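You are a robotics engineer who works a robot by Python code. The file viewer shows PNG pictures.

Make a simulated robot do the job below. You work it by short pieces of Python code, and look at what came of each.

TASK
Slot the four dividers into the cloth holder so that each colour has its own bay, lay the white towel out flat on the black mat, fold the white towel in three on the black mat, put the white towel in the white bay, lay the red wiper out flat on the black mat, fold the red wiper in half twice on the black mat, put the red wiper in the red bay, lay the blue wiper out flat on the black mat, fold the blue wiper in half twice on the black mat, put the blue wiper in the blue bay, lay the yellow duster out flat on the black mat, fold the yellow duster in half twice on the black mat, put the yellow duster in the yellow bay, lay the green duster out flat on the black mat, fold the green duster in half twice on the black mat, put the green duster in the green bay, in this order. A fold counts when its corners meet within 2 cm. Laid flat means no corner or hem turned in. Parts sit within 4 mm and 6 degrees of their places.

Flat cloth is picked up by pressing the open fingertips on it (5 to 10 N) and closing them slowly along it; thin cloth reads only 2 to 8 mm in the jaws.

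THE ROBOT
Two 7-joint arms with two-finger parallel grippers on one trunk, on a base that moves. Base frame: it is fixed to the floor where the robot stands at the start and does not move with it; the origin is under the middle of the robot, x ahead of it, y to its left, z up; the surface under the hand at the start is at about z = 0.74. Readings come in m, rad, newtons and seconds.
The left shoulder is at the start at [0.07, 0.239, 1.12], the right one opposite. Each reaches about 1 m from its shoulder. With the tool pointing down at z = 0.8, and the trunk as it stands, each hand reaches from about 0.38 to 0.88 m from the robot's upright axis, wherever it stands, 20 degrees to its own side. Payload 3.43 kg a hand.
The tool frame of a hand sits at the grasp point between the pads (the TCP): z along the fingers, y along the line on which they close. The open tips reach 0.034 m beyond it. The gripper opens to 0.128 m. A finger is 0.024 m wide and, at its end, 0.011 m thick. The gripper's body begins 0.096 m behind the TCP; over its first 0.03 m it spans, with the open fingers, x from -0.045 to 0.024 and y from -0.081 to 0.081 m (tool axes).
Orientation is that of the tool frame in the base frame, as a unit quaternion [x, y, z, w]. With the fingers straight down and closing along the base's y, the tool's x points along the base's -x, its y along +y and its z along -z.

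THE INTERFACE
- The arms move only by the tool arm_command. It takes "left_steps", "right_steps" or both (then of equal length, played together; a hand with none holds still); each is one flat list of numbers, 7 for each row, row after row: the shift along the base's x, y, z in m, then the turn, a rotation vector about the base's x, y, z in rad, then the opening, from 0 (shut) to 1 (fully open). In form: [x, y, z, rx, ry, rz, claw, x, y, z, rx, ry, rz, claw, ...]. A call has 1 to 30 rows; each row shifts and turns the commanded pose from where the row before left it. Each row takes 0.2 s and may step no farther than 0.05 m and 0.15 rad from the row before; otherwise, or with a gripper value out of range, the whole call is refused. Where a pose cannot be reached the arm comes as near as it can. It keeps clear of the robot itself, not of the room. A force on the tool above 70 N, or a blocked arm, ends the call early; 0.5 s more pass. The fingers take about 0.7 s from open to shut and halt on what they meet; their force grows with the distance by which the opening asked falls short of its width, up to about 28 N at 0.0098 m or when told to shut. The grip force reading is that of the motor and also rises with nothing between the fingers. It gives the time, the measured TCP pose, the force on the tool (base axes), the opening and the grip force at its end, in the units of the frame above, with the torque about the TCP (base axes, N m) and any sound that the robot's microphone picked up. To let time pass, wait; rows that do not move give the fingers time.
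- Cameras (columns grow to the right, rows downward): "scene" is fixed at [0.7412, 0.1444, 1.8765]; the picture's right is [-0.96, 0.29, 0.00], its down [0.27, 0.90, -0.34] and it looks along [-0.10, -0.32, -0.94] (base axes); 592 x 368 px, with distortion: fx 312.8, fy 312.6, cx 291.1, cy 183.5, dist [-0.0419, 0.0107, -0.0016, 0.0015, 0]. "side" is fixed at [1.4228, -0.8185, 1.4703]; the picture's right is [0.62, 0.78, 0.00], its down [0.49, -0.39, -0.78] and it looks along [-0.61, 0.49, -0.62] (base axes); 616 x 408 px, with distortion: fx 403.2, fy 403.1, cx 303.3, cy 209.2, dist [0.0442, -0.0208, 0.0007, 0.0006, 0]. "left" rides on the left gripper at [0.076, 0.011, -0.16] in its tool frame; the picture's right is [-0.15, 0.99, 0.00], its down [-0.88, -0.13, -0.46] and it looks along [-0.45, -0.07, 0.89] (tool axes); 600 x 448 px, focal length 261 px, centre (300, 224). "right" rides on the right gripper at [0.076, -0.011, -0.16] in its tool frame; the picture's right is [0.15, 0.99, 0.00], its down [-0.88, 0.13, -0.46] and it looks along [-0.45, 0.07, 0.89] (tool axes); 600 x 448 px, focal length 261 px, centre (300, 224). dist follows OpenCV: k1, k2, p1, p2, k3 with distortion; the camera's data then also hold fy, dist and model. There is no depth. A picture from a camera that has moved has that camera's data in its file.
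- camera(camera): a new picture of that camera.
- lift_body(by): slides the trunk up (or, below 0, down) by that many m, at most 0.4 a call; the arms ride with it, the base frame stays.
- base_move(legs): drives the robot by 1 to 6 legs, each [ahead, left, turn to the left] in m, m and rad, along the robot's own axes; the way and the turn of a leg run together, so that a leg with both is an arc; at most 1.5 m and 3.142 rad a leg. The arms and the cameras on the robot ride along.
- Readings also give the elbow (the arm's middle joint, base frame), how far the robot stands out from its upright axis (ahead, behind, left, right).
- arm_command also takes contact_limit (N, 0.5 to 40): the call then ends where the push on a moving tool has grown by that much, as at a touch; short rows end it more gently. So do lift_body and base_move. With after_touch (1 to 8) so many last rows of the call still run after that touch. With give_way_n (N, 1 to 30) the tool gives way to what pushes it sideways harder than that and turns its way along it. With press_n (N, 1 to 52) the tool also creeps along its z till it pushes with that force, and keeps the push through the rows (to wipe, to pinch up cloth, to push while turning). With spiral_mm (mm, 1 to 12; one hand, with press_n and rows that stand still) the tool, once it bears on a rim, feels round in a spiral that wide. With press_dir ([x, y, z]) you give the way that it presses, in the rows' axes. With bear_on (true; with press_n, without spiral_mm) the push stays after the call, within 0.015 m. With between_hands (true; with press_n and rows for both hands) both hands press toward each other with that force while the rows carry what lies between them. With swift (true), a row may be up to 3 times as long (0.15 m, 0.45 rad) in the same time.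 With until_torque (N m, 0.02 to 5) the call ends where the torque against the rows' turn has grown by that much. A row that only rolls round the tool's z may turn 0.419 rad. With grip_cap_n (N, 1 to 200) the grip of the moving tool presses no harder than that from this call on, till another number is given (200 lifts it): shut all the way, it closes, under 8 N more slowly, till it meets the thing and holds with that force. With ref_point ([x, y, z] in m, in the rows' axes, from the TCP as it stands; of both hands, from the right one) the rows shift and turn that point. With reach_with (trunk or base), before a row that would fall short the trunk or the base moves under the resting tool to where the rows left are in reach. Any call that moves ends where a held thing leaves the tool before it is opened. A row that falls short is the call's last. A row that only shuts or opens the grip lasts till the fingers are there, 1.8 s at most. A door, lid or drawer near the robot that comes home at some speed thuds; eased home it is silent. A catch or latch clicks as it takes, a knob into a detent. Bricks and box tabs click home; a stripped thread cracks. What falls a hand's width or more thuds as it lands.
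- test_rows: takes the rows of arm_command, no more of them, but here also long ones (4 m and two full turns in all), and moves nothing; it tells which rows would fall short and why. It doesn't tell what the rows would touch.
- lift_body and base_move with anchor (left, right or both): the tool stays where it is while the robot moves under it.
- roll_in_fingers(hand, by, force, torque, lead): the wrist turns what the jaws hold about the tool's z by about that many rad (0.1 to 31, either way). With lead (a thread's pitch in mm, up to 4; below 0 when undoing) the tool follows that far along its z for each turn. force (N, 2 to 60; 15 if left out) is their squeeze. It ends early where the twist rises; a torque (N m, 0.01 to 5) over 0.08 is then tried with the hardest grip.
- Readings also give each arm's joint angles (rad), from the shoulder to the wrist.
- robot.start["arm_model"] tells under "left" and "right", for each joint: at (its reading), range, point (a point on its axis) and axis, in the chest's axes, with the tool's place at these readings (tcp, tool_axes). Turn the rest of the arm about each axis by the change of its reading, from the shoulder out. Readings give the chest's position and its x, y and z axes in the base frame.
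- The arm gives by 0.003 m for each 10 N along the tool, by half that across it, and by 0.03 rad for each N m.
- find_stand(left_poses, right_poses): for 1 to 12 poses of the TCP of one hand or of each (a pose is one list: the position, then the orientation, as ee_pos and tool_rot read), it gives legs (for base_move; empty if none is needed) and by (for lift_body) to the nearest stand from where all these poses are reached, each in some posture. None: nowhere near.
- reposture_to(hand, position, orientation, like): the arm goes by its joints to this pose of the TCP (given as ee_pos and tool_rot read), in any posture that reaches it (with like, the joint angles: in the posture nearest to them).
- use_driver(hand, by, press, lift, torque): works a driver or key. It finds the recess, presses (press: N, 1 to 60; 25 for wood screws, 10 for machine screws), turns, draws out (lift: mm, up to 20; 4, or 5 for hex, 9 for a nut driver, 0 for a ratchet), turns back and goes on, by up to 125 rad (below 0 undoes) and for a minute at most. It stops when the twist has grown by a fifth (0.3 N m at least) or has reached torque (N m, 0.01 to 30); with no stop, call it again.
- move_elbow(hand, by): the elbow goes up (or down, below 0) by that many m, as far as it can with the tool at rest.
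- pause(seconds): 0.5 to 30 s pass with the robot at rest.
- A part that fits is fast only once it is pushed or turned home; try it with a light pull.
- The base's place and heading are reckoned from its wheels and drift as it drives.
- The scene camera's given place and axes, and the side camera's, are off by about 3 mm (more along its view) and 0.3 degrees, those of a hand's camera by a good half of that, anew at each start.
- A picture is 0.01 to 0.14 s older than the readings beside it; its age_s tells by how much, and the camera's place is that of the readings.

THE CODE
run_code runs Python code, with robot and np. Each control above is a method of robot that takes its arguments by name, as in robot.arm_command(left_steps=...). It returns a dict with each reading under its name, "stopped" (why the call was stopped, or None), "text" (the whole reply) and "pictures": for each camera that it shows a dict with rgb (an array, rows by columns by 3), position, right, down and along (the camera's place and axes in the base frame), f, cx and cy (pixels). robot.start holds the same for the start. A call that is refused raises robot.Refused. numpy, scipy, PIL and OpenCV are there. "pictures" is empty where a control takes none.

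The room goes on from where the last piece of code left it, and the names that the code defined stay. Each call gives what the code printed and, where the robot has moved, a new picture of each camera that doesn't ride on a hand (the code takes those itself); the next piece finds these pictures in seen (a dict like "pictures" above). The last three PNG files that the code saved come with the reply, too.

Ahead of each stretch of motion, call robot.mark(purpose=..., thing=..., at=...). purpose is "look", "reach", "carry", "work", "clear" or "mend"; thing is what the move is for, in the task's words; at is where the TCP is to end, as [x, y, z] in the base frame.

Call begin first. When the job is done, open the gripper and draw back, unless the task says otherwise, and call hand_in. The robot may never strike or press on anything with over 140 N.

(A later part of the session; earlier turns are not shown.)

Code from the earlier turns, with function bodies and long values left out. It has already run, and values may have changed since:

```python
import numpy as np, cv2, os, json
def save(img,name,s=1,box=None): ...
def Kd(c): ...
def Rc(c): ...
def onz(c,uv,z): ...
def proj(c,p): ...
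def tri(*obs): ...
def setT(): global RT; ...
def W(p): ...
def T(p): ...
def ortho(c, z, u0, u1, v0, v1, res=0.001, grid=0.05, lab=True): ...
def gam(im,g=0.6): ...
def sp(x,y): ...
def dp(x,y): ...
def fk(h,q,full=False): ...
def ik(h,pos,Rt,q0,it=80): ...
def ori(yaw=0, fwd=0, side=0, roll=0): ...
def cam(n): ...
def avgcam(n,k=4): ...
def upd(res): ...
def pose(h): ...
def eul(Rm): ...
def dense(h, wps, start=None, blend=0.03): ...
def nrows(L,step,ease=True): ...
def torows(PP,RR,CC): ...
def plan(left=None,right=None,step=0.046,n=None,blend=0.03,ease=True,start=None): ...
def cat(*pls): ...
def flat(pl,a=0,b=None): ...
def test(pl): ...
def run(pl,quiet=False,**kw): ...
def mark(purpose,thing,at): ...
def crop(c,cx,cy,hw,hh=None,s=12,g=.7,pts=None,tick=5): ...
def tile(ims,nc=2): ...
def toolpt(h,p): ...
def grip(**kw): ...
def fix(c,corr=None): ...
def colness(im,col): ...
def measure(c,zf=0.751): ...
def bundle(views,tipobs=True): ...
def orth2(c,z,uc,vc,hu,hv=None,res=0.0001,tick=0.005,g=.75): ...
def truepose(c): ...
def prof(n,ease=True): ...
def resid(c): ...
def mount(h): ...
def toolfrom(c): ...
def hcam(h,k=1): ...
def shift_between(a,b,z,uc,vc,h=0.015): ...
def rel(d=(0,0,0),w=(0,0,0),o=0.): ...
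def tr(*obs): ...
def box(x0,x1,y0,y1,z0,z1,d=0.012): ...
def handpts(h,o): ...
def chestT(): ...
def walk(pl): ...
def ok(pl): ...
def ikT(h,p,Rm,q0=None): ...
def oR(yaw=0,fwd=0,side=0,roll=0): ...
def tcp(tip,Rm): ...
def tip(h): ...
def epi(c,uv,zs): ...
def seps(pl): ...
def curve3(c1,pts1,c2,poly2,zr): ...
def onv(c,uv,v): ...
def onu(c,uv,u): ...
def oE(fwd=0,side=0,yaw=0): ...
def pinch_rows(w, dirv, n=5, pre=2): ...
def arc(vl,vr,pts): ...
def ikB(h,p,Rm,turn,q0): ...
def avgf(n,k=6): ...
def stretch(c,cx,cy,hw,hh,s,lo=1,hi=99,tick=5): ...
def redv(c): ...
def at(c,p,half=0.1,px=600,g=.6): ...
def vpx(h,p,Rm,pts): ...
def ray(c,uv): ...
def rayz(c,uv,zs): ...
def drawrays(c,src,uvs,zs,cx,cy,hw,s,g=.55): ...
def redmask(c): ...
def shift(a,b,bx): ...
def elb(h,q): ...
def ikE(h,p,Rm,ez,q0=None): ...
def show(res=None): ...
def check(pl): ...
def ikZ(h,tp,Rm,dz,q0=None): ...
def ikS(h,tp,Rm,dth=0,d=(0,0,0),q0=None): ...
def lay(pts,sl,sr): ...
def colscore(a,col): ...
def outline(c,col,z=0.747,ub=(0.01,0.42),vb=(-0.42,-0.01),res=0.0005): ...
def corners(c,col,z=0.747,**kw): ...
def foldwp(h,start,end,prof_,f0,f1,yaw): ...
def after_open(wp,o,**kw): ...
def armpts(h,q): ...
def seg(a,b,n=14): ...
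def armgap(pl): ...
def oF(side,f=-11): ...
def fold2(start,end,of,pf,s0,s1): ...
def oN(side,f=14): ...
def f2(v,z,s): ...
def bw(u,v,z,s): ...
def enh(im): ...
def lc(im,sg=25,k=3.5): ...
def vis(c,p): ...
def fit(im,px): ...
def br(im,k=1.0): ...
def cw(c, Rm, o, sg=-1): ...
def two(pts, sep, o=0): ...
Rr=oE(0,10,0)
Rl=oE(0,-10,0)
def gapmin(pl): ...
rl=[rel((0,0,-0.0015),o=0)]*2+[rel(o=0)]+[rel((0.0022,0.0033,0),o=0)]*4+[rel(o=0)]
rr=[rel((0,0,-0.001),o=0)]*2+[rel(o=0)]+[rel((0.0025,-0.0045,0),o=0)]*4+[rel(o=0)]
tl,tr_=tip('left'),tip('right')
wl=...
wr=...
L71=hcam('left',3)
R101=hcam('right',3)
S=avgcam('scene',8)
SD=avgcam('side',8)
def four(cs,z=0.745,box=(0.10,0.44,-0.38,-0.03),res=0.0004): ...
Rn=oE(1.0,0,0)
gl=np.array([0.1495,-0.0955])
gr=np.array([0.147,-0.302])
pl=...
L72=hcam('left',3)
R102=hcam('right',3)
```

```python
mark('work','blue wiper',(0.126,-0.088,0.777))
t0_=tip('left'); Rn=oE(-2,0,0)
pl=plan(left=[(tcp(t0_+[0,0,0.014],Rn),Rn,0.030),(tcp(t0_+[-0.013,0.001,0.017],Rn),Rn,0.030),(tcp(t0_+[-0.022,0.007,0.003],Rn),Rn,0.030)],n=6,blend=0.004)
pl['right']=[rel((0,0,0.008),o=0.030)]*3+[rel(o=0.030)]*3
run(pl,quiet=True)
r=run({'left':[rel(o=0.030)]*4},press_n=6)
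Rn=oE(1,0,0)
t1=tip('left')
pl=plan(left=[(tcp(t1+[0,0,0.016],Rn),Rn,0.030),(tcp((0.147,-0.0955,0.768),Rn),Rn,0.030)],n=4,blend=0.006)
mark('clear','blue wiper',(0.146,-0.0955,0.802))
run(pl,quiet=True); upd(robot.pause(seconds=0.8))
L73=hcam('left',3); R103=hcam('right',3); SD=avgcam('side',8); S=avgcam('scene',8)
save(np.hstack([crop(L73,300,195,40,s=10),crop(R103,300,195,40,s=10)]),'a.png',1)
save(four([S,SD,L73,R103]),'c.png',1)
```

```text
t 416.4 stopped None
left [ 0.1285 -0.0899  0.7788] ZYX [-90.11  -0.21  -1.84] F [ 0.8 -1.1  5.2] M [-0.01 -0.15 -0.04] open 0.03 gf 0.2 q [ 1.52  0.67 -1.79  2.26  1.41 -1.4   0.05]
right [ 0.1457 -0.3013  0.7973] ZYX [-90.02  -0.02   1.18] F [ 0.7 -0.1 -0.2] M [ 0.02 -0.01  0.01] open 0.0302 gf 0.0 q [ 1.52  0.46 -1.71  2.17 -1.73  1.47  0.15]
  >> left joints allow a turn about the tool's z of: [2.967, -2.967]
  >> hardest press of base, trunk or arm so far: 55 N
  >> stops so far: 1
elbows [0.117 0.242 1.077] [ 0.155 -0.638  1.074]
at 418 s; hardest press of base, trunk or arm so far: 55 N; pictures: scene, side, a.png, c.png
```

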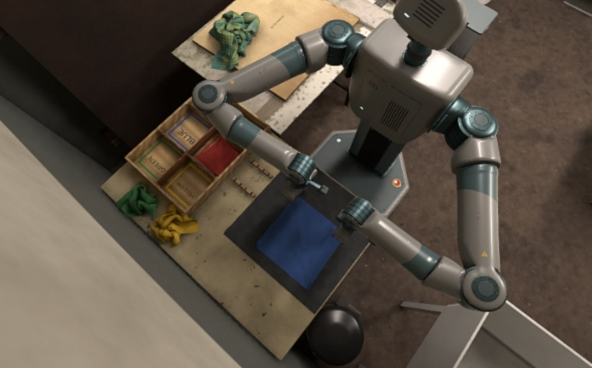

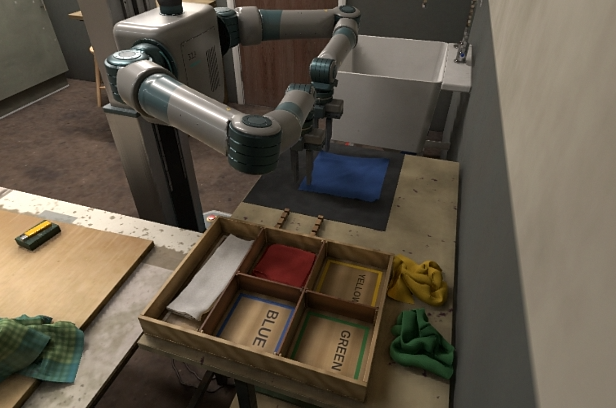

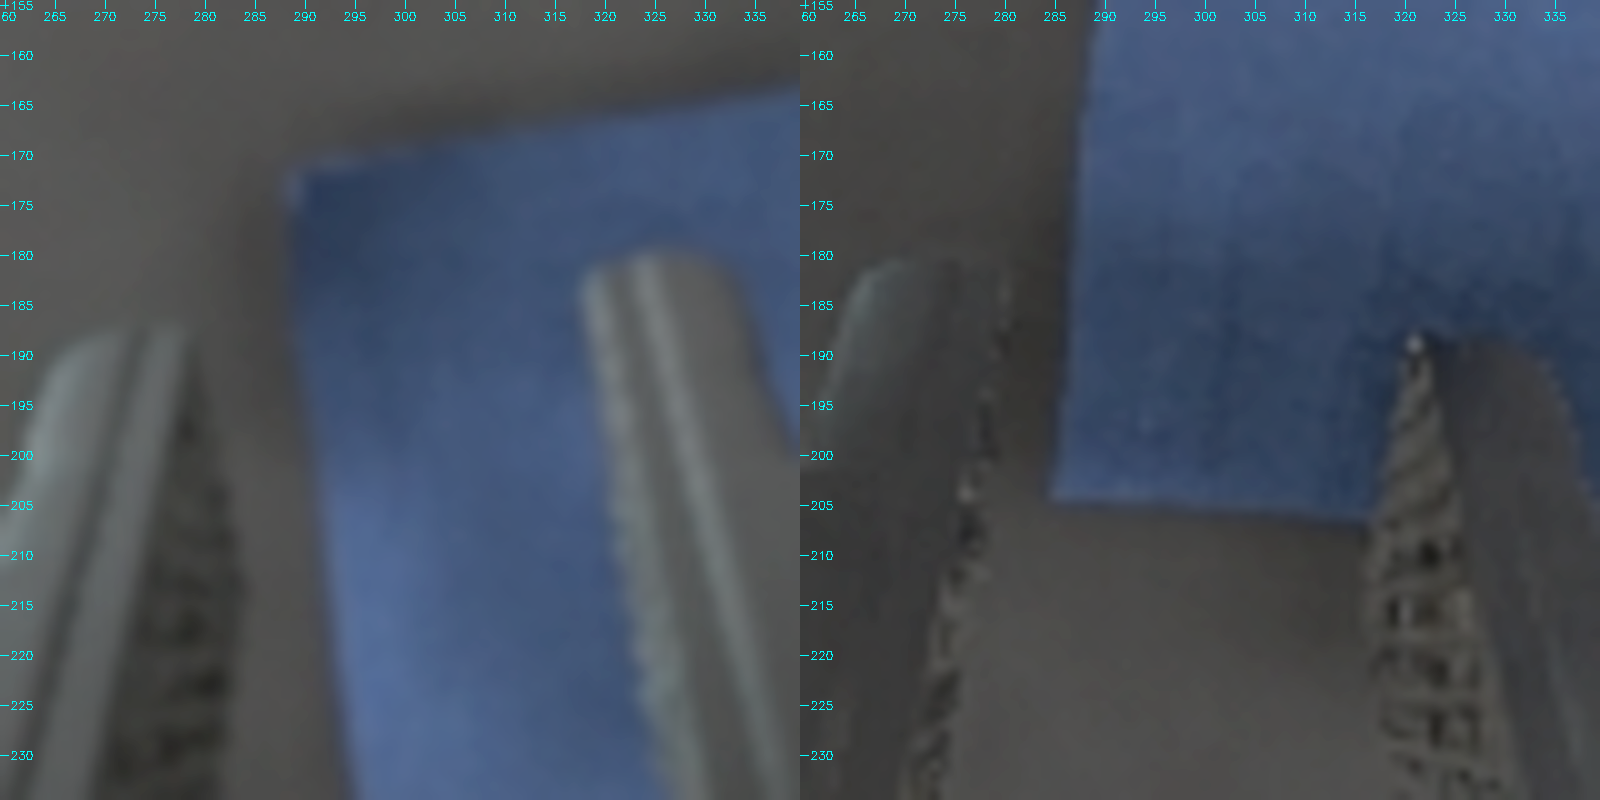

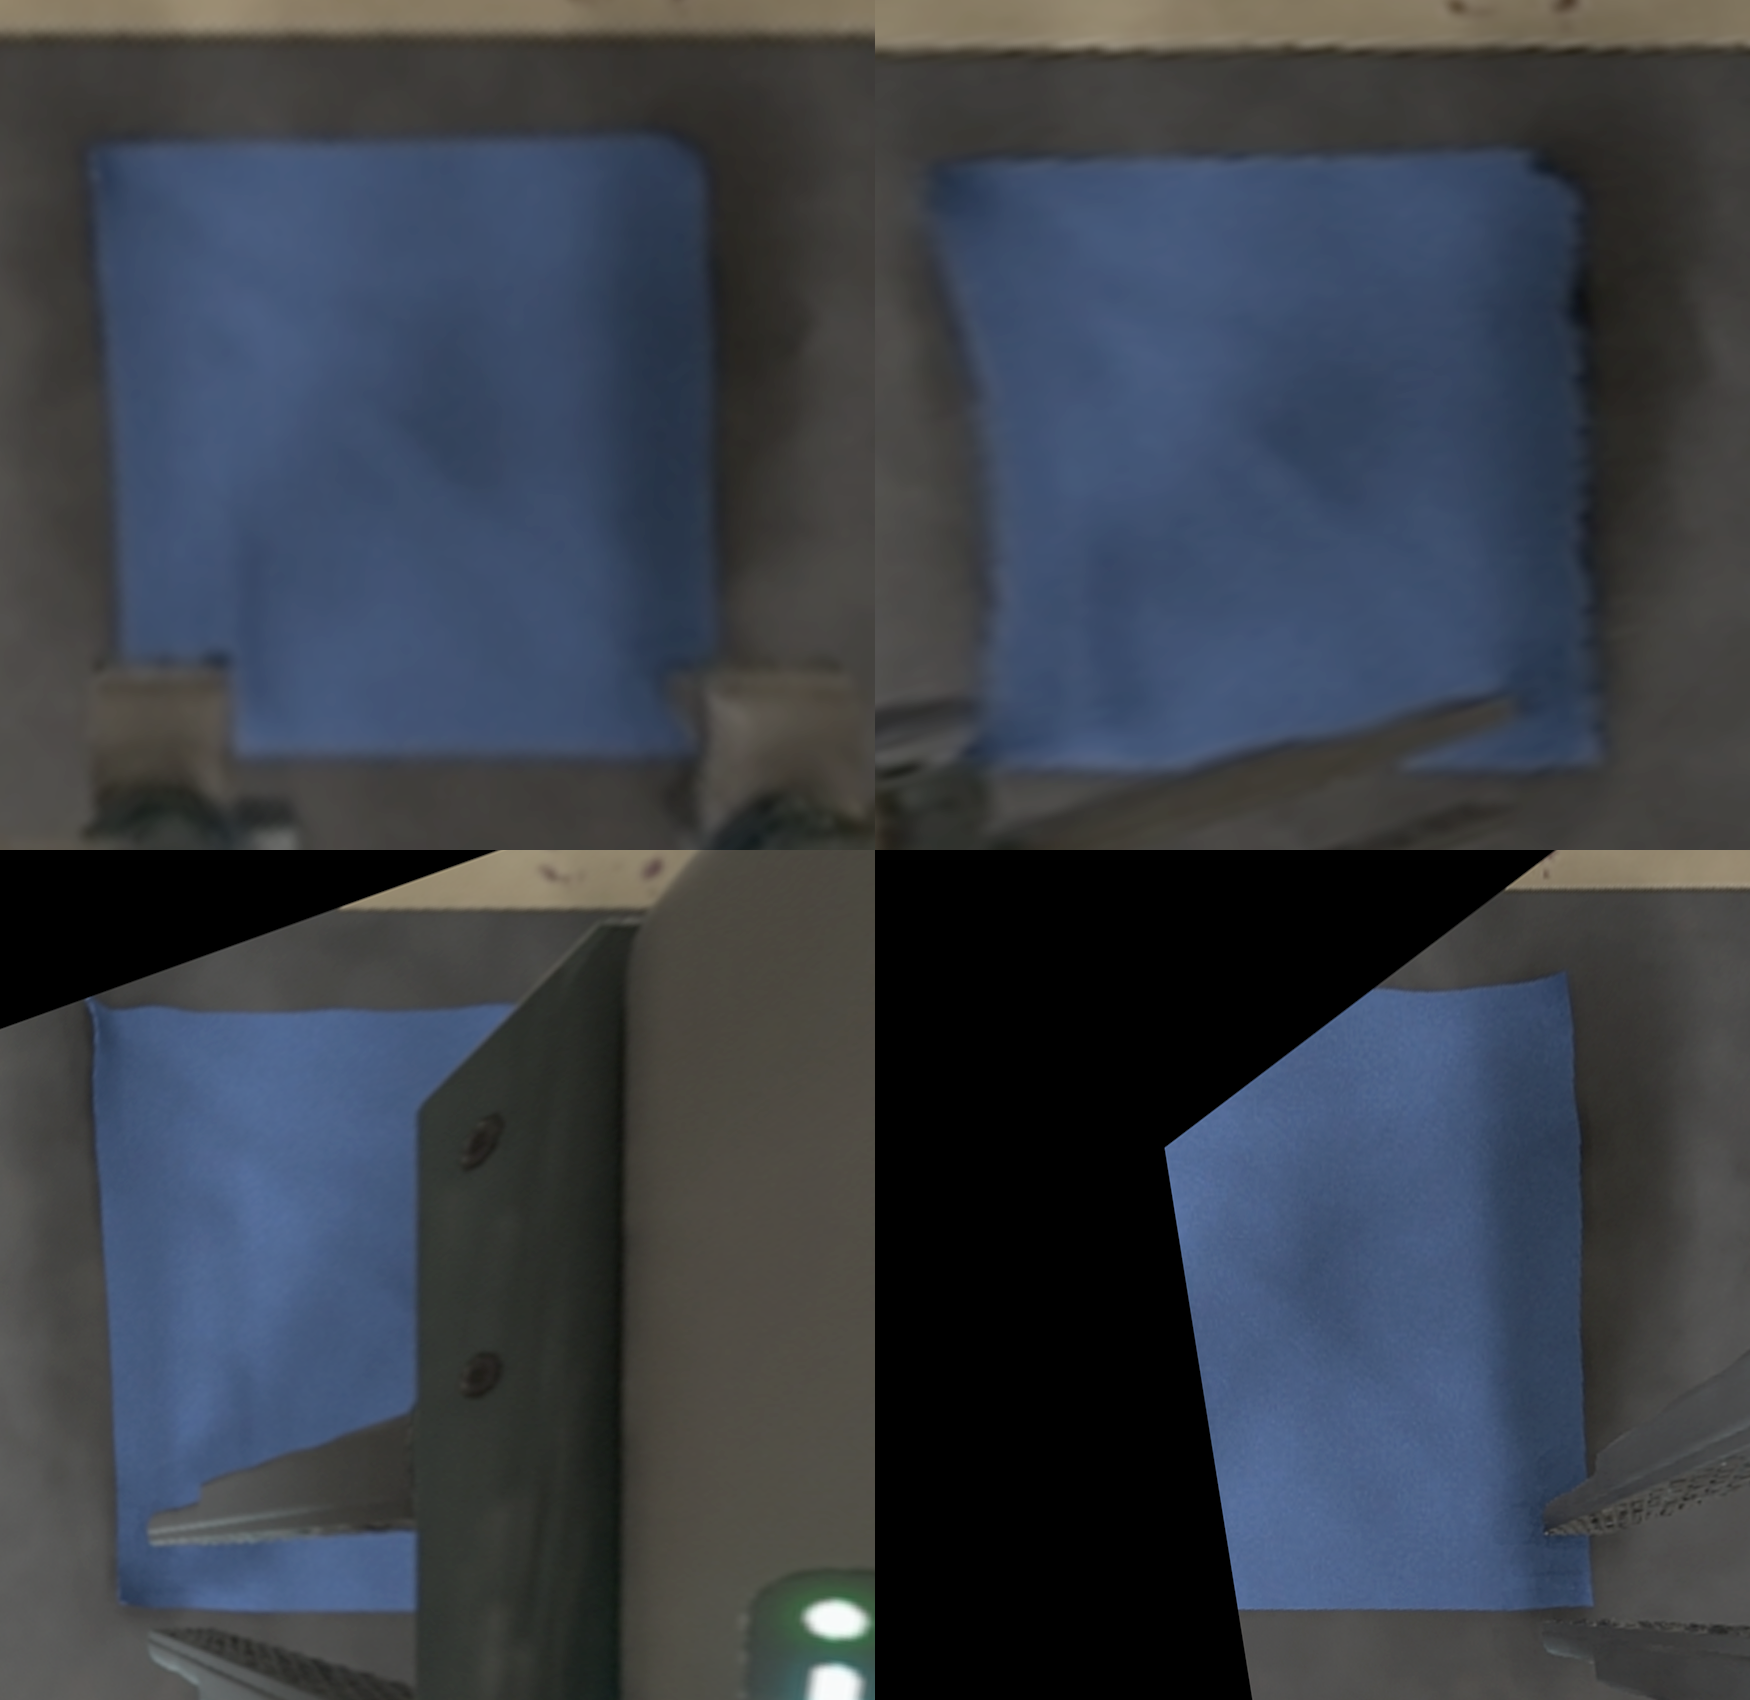

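```python
Rn=oE(1.2,0,0)
gl=np.array([0.150,-0.0925]); gr=np.array([0.1485,-0.302])
pl=plan(left=[(tcp((*gl,0.746),Rn),Rn,0.030)],right=[(tcp((*gr,0.746),Rn),Rn,0.030)],n=3)
mark('reach','blue wiper',(0.148,-0.2,0.777))
run(pl,quiet=True)
r=run({'left':[rel(o=0.030)]*3,'right':[rel(o=0.030)]*3},press_n=6.5); tl0,tr0=tip('left'),tip('right'); print(tl0,tr0)
L74=hcam('left',2); R104=hcam('right',2)
pr=pinch_rows(0.030,(-1,0,0),n=6,pre=0)
r=run({'left':pr,'right':pr},press_n=7)
mark('work','blue wiper',(0.136,-0.2,0.795))
up=[rel((0.0006,0,0.0035),o=0)]*5
r=run({'left':up,'right':up}); print(tip('left'),tip('right'))
L75=hcam('left',2); R105=hcam('right',2)
save(np.vstack([np.hstack([crop(L74,300,195,40,s=8),crop(R104,300,195,40,s=8)]),np.hstack([crop(L75,300,195,40,s=8),crop(R105,300,195,40,s=8)])]),'a.png',1)
```

```text
t 420.6 stopped None
left [ 0.1493 -0.0929  0.7767] ZYX [-90.02  -0.01   1.44] F [-1.1  3.1  7.4] M [ 0.09 -0.12  0.06] open 0.03 gf 0.1 q [ 1.52  0.65 -1.78  2.24  1.36 -1.41  0.04]
right [ 0.1474 -0.3038  0.7768] ZYX [-90.12  -0.16   1.39] F [ 0.7 -3.3  8.1] M [-0.13 -0.16 -0.06] open 0.0302 gf 0.2 q [ 1.48  0.46 -1.74  2.16 -1.77  1.45  0.14]
  >> left joints allow a turn about the tool's z of: [3.142, -2.967]
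  >> right joints allow a turn about the tool's z of: [2.967, -3.142]
  >> hardest press of base, trunk or arm so far: 55 N
  >> stops so far: 1
elbows [0.122 0.237 1.074] [ 0.151 -0.638  1.06 ]
[ 0.1502 -0.0929  0.7427] [ 0.1482 -0.3039  0.7428]
t 427.1 stopped None
left [ 0.1391 -0.0923  0.7778] ZYX [-90.12   0.06   2.05] F [4.1 1.6 6.5] M [-0.02 -0.18  0.03] open 0.008 gf 10.5 q [ 1.52  0.66 -1.78  2.28  1.34 -1.42  0.08]
right [ 0.1372 -0.304   0.7783] ZYX [-90.27   0.31   1.53] F [ 4.6 -1.8  7.1] M [ 0.11 -0.22 -0.11] open 0.003 gf 28.5 q [ 1.48  0.47 -1.73  2.2  -1.78  1.46  0.18]
  >> left joints allow a turn about the tool's z of: [3.142, -2.967]
  >> right joints allow a turn about the tool's z of: [2.967, -3.142]
  >> hardest press of base, trunk or arm so far: 55 N
  >> stops so far: 1
elbows [0.123 0.241 1.077] [ 0.15  -0.64   1.063]
t 428.7 stopped None
left [ 0.1397 -0.0919  0.7921] ZYX [-90.02   0.05   1.54] F [-0.1 -0.5 -0.2] M [-0.02  0.02  0.  ] open 0.0019 gf 27.8 q [ 1.54  0.66 -1.76  2.28  1.38 -1.43  0.07]
right [ 0.1386 -0.303   0.7943] ZYX [-90.12   0.03   1.02] F [ 0.2 -0.2  0. ] M [0.   0.   0.01] open 0.0012 gf 27.8 q [ 1.51  0.47 -1.71  2.2  -1.74  1.47  0.17]
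  >> left joints allow a turn about the tool's z of: [3.142, -2.967]
  >> right joints allow a turn about the tool's z of: [2.967, -3.142]
  >> hardest press of base, trunk or arm so far: 55 N
  >> stops so far: 1
elbows [0.12  0.242 1.084] [ 0.152 -0.639  1.073]
[ 0.1406 -0.0918  0.7581] [ 0.1392 -0.303   0.7603]
at 429 s; hardest press of base, trunk or arm so far: 55 N; pictures: scene, side, a.png
```

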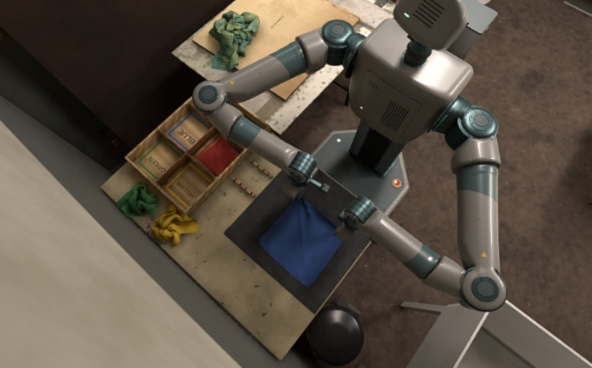

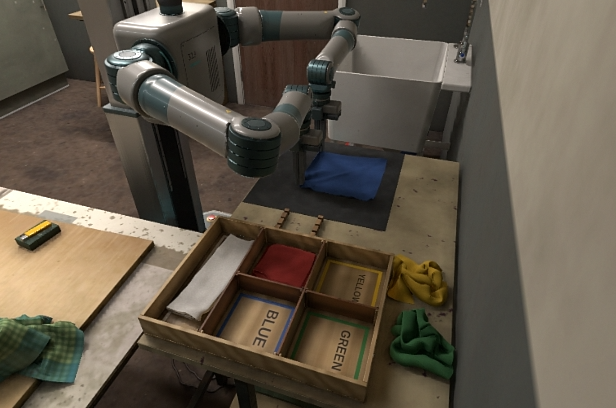

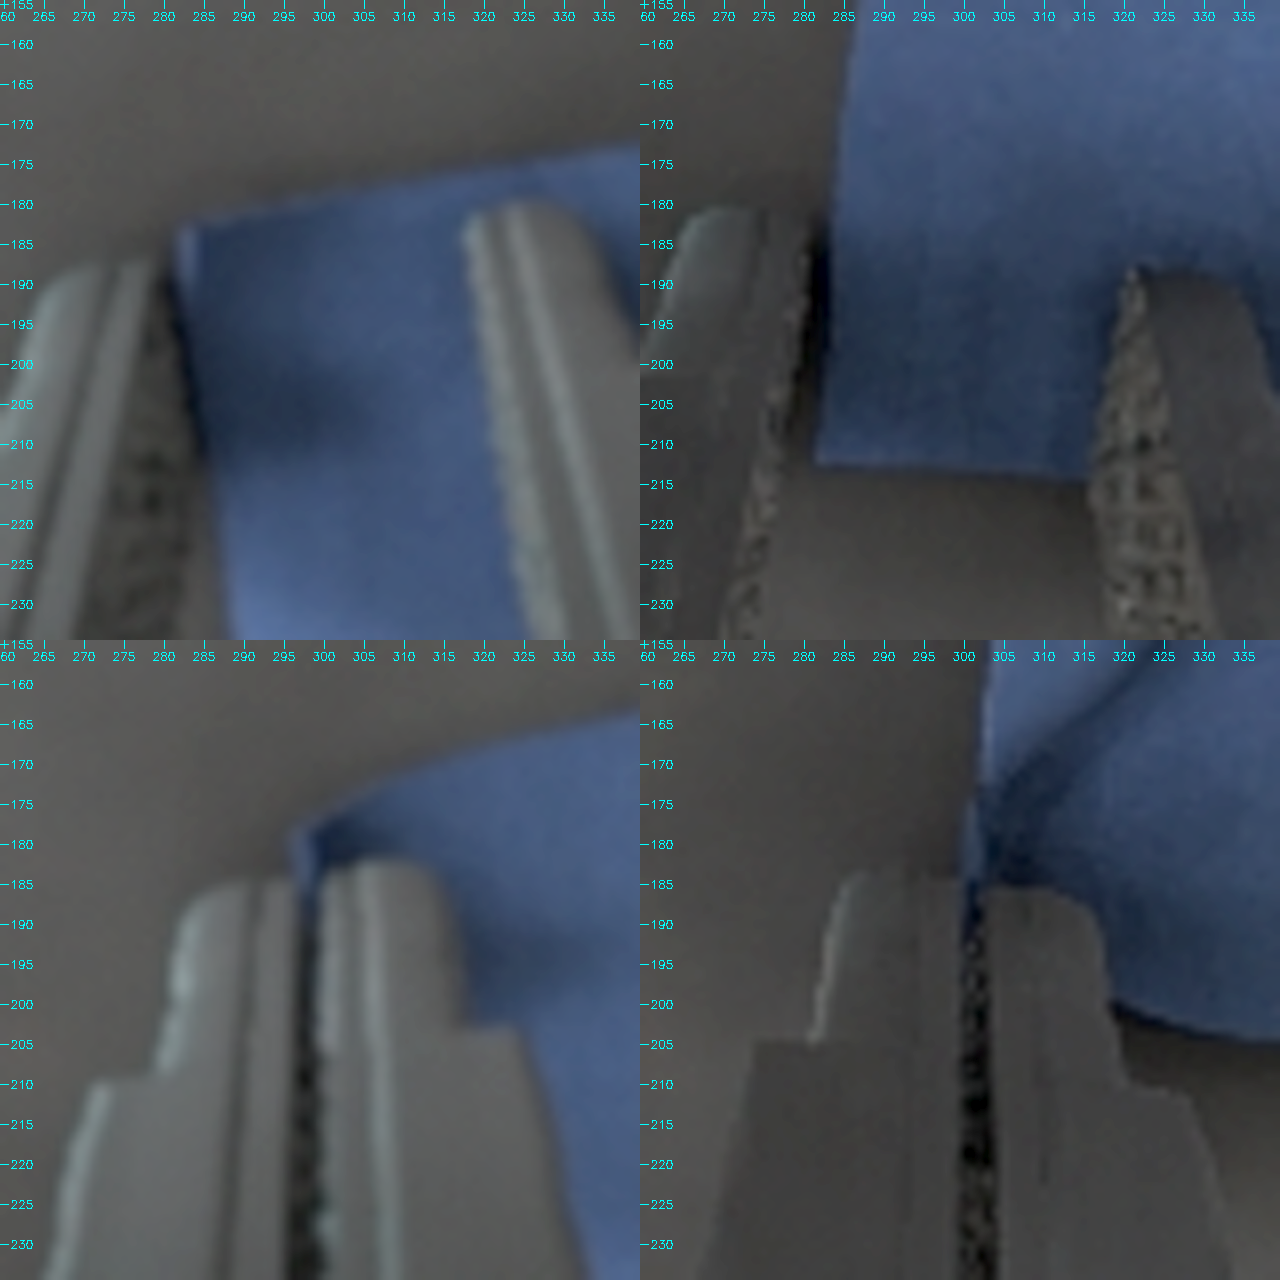

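```python
S=avgcam('scene',8); SD=avgcam('side',8)
for c in (S,SD,L75,R105): print(corners(c,'blue',0.748))
save(four([S,SD,L75,R105],z=0.748),'c.png',1)
```

```text
{'NL': array([ 0.174 , -0.0755]), 'NR': array([ 0.1565, -0.3015]), 'FL': array([ 0.374, -0.072]), 'FR': array([ 0.363, -0.306])}
{'NL': array([ 0.1485, -0.0795]), 'NR': array([ 0.1465, -0.3005]), 'FL': array([ 0.3655, -0.064 ]), 'FR': array([ 0.363 , -0.2965])}
{'NL': array([ 0.1475, -0.0765]), 'NR': array([ 0.1705, -0.184 ]), 'FL': array([ 0.3705, -0.0675]), 'FR': array([ 0.3645, -0.2275])}
{'NL': array([ 0.139 , -0.1755]), 'NR': array([ 0.1595, -0.3045]), 'FL': array([ 0.308, -0.151]), 'FR': array([ 0.3675, -0.3045])}
at 429 s; hardest press of base, trunk or arm so far: 55 N; pictures: c.png
```

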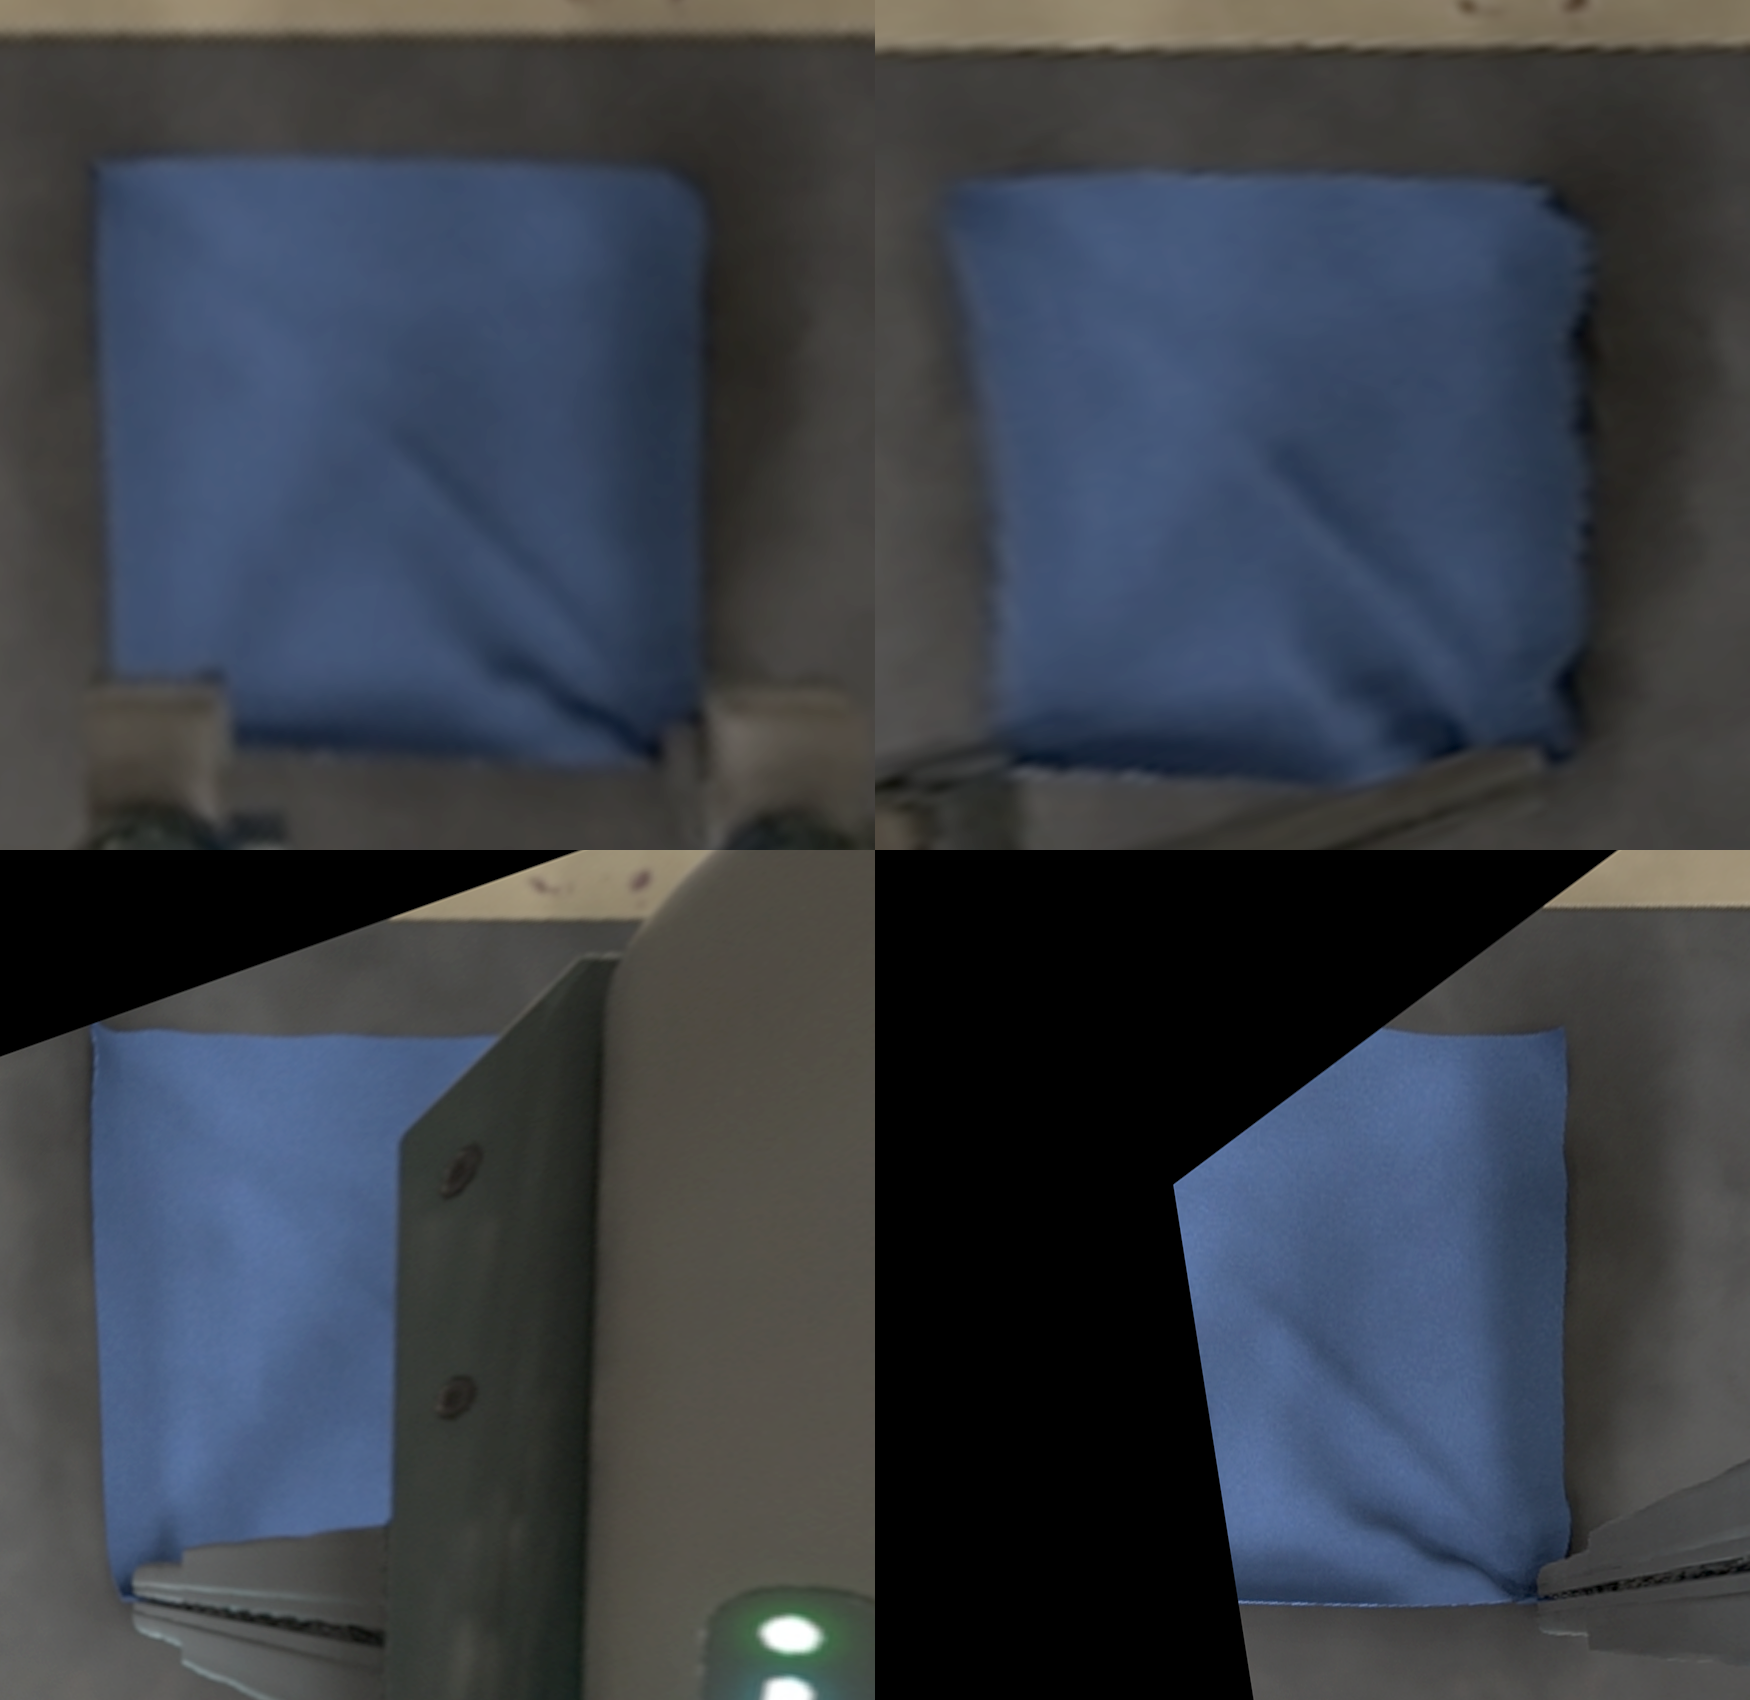

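```python
pf=[(0.14,0.80),(0.38,0.826),(0.62,0.826),(0.85,0.797),(1,0.761)]
wl=foldwp('left',tip('left'),(0.363,-0.0825),pf,0,-22,-1); wr=foldwp('right',tip('right'),(0.354,-0.2925),pf,0,-22,-1)
pl=plan(left=wl,right=wr,step=0.028,blend=0.02)
print(seps(pl))
if ok(pl):
    mark('work','blue wiper',(0.371,-0.1875,0.7925))
    run(pl)
L76=hcam('left',3); R106=hcam('right',3); S=avgcam('scene',8); SD=avgcam('side',8)
save(four([S,SD,L76,R106],z=0.748,box=(0.2,0.44,-0.36,-0.03)),'c.png',1)
save(np.hstack([crop(L76,280,190,60,s=7),crop(R106,280,190,60,s=7)]),'a.png',1)
```

```text
[0.211 0.211 0.211 0.211 0.211 0.211 0.211 0.21  0.21  0.21  0.21  0.21  0.21 ]
hands apart (0.056, 0) max u {'left': 0.524, 'right': 0.515} body z {'left': 0.85, 'right': 0.85} finger z {'left': 0.755, 'right': 0.755}
 | left elbow z>=1.07 margin (0.25, 4) q [ 1.5   0.28 -1.72  0.92  1.84 -1.71 -0.94] | right elbow z>=1.06 margin (0.28, 6) q [ 1.47  0.11 -1.64  0.84 -1.33  1.73 -0.83]
rows 12 | every row is in reach
t 431.7 stopped None
left [ 0.3763 -0.0835  0.7929] ZYX [-91.14   0.09 -22.03] F [0.5 0.2 0. ] M [ 0.03 -0.01  0.02] open 0.0019 gf 27.6 q [ 1.5   0.3  -1.69  0.97  1.83 -1.72 -0.91]
right [ 0.3666 -0.2942  0.7896] ZYX [-90.81   0.26 -22.1 ] F [-0.5 -0.4  0.8] M [0.03 0.01 0.  ] open 0.0012 gf 28.0 q [ 1.47  0.14 -1.62  0.9  -1.35  1.73 -0.8 ]
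  >> left joints allow a turn about the tool's z of: [2.094, -4.014]
  >> right joints allow a turn about the tool's z of: [3.84, -2.094]
  >> hardest press of base, trunk or arm so far: 55 N
  >> stops so far: 1
elbows [0.181 0.099 1.066] [ 0.186 -0.504  1.053]
at 432 s; hardest press of base, trunk or arm so far: 55 N; pictures: scene, side, c.png, a.png
```

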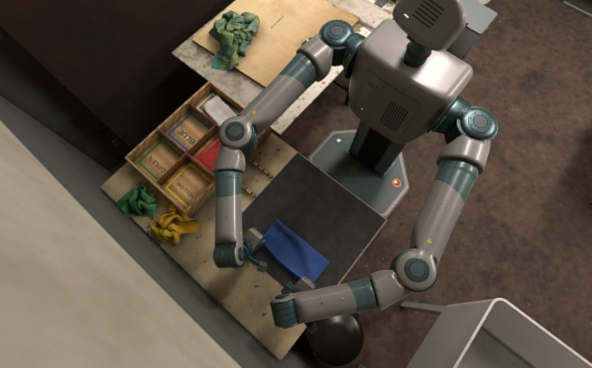

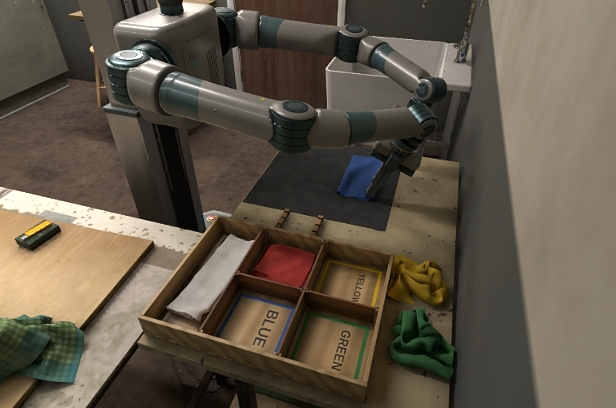

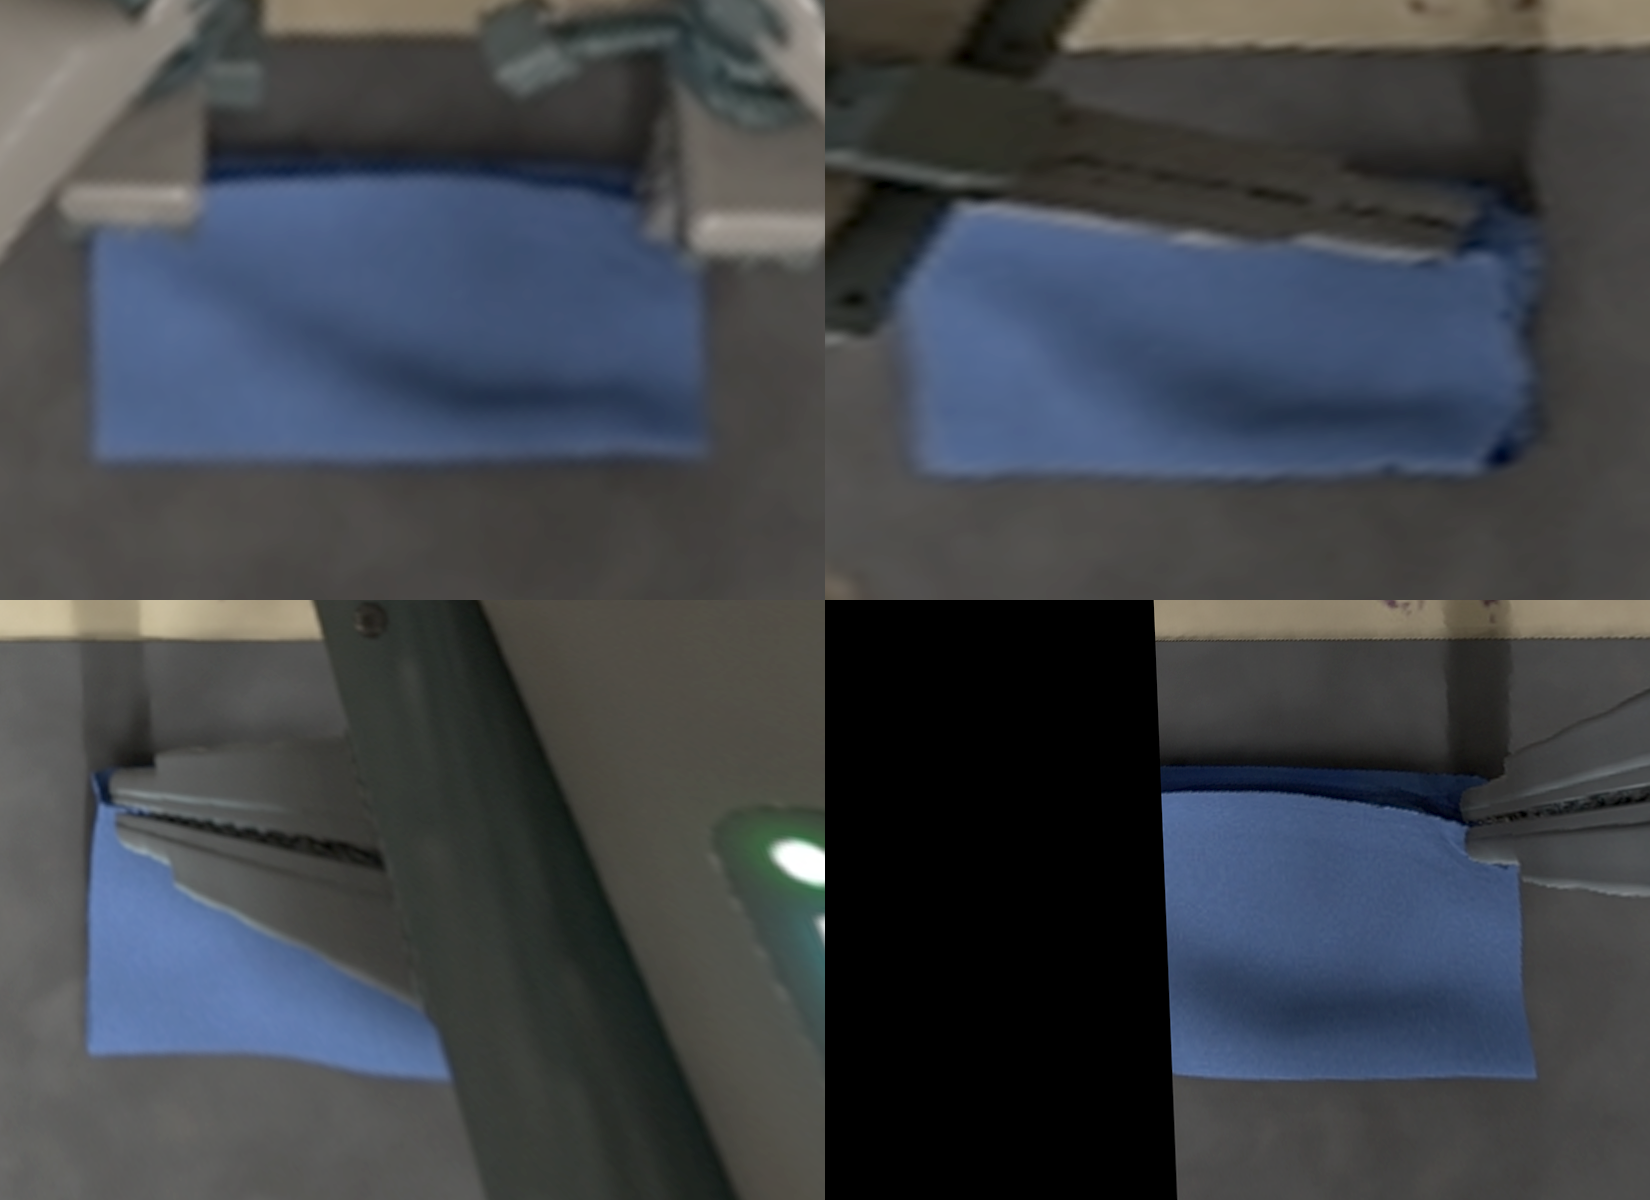

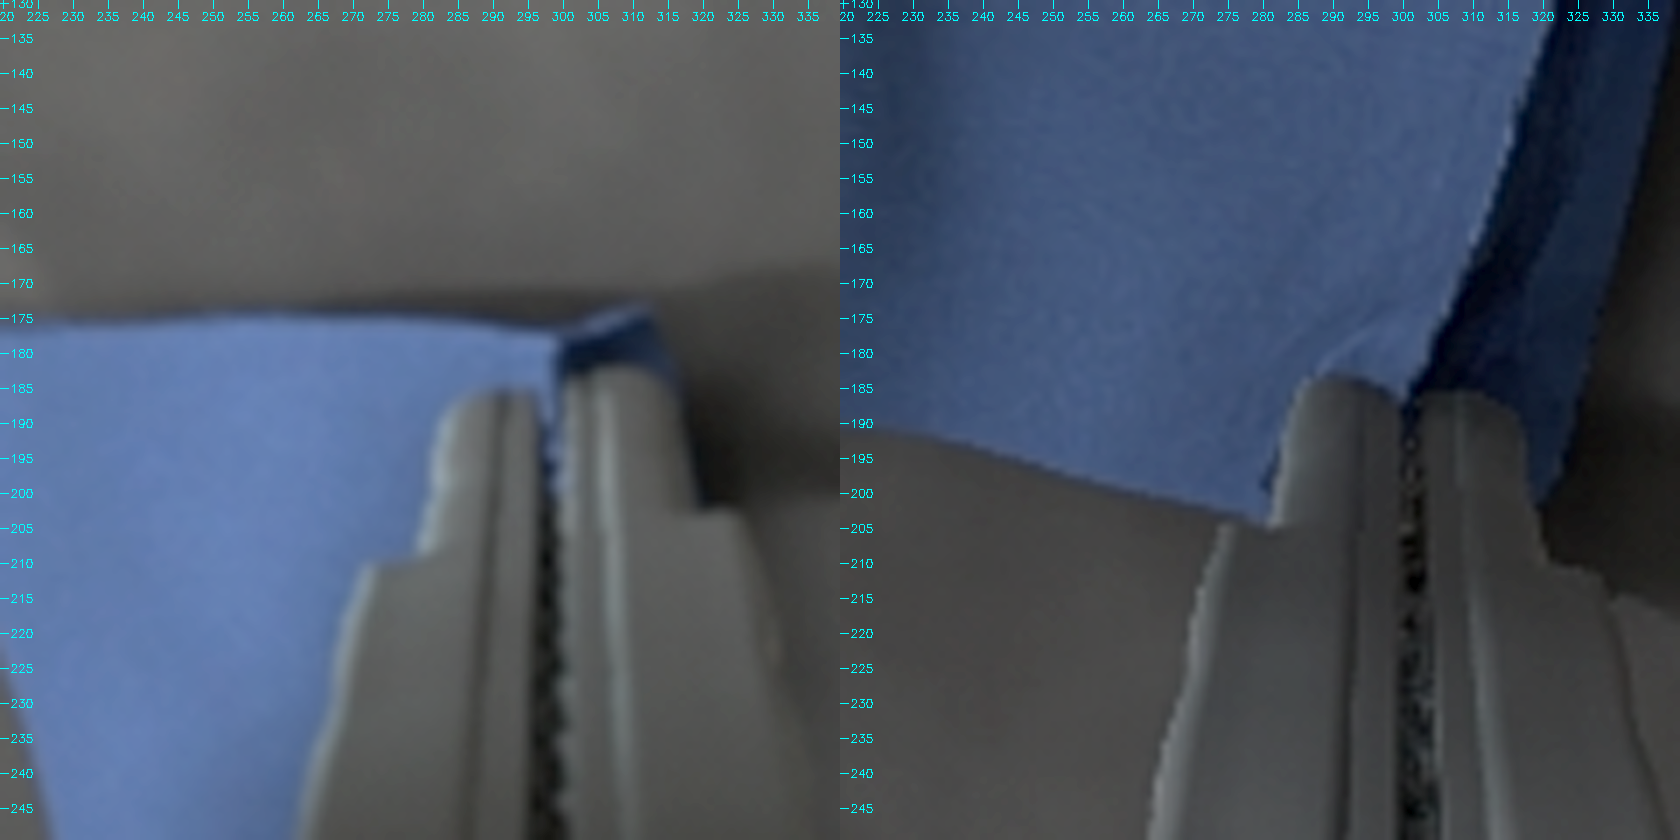

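```python
wp={}
for h in ('left','right'):
    p,Rm=pose(h); wp[h]=[(p-0.02*Rm[:,2]+[0.003,0,0],Rm,0.017),(p-0.05*Rm[:,2]+[-0.005,0,0.005],oE(-15,0,-1),0.022)]
pl=after_open(wp,0.016,step=0.025,blend=0.008)
mark('clear','blue wiper',(0.385,-0.19,0.84))
run(pl)
L77=hcam('left',3); R107=hcam('right',3); S=avgcam('scene',8); SD=avgcam('side',8)
save(four([S,SD,L77,R107],z=0.748,box=(0.2,0.44,-0.36,-0.03)),'c.png',1)
save(np.hstack([crop(L77,280,180,50,s=8),crop(R107,280,180,50,s=8)]),'a.png',1)
```

```text
t 438.5 stopped None
left [ 0.391  -0.0841  0.8443] ZYX [-91.21  -0.57 -15.04] F [0.8 0.1 0.4] M [0.01 0.02 0.  ] open 0.0217 gf 0.1 q [ 1.58  0.35 -1.68  1.08  1.81 -1.67 -0.85]
right [ 0.3798 -0.2937  0.8422] ZYX [-91.34  -0.02 -15.23] F [0.1 0.4 0.2] M [-0.    0.01  0.04] open 0.0223 gf 0.0 q [ 1.55  0.18 -1.62  1.01 -1.36  1.69 -0.72]
  >> left joints allow a turn about the tool's z of: [2.094, -4.014]
  >> right joints allow a turn about the tool's z of: [3.84, -2.269]
  >> hardest press of base, trunk or arm so far: 55 N
  >> stops so far: 1
elbows [0.173 0.12  1.106] [ 0.184 -0.52   1.09 ]
at 439 s; hardest press of base, trunk or arm so far: 55 N; pictures: scene, side, c.png, a.png
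```

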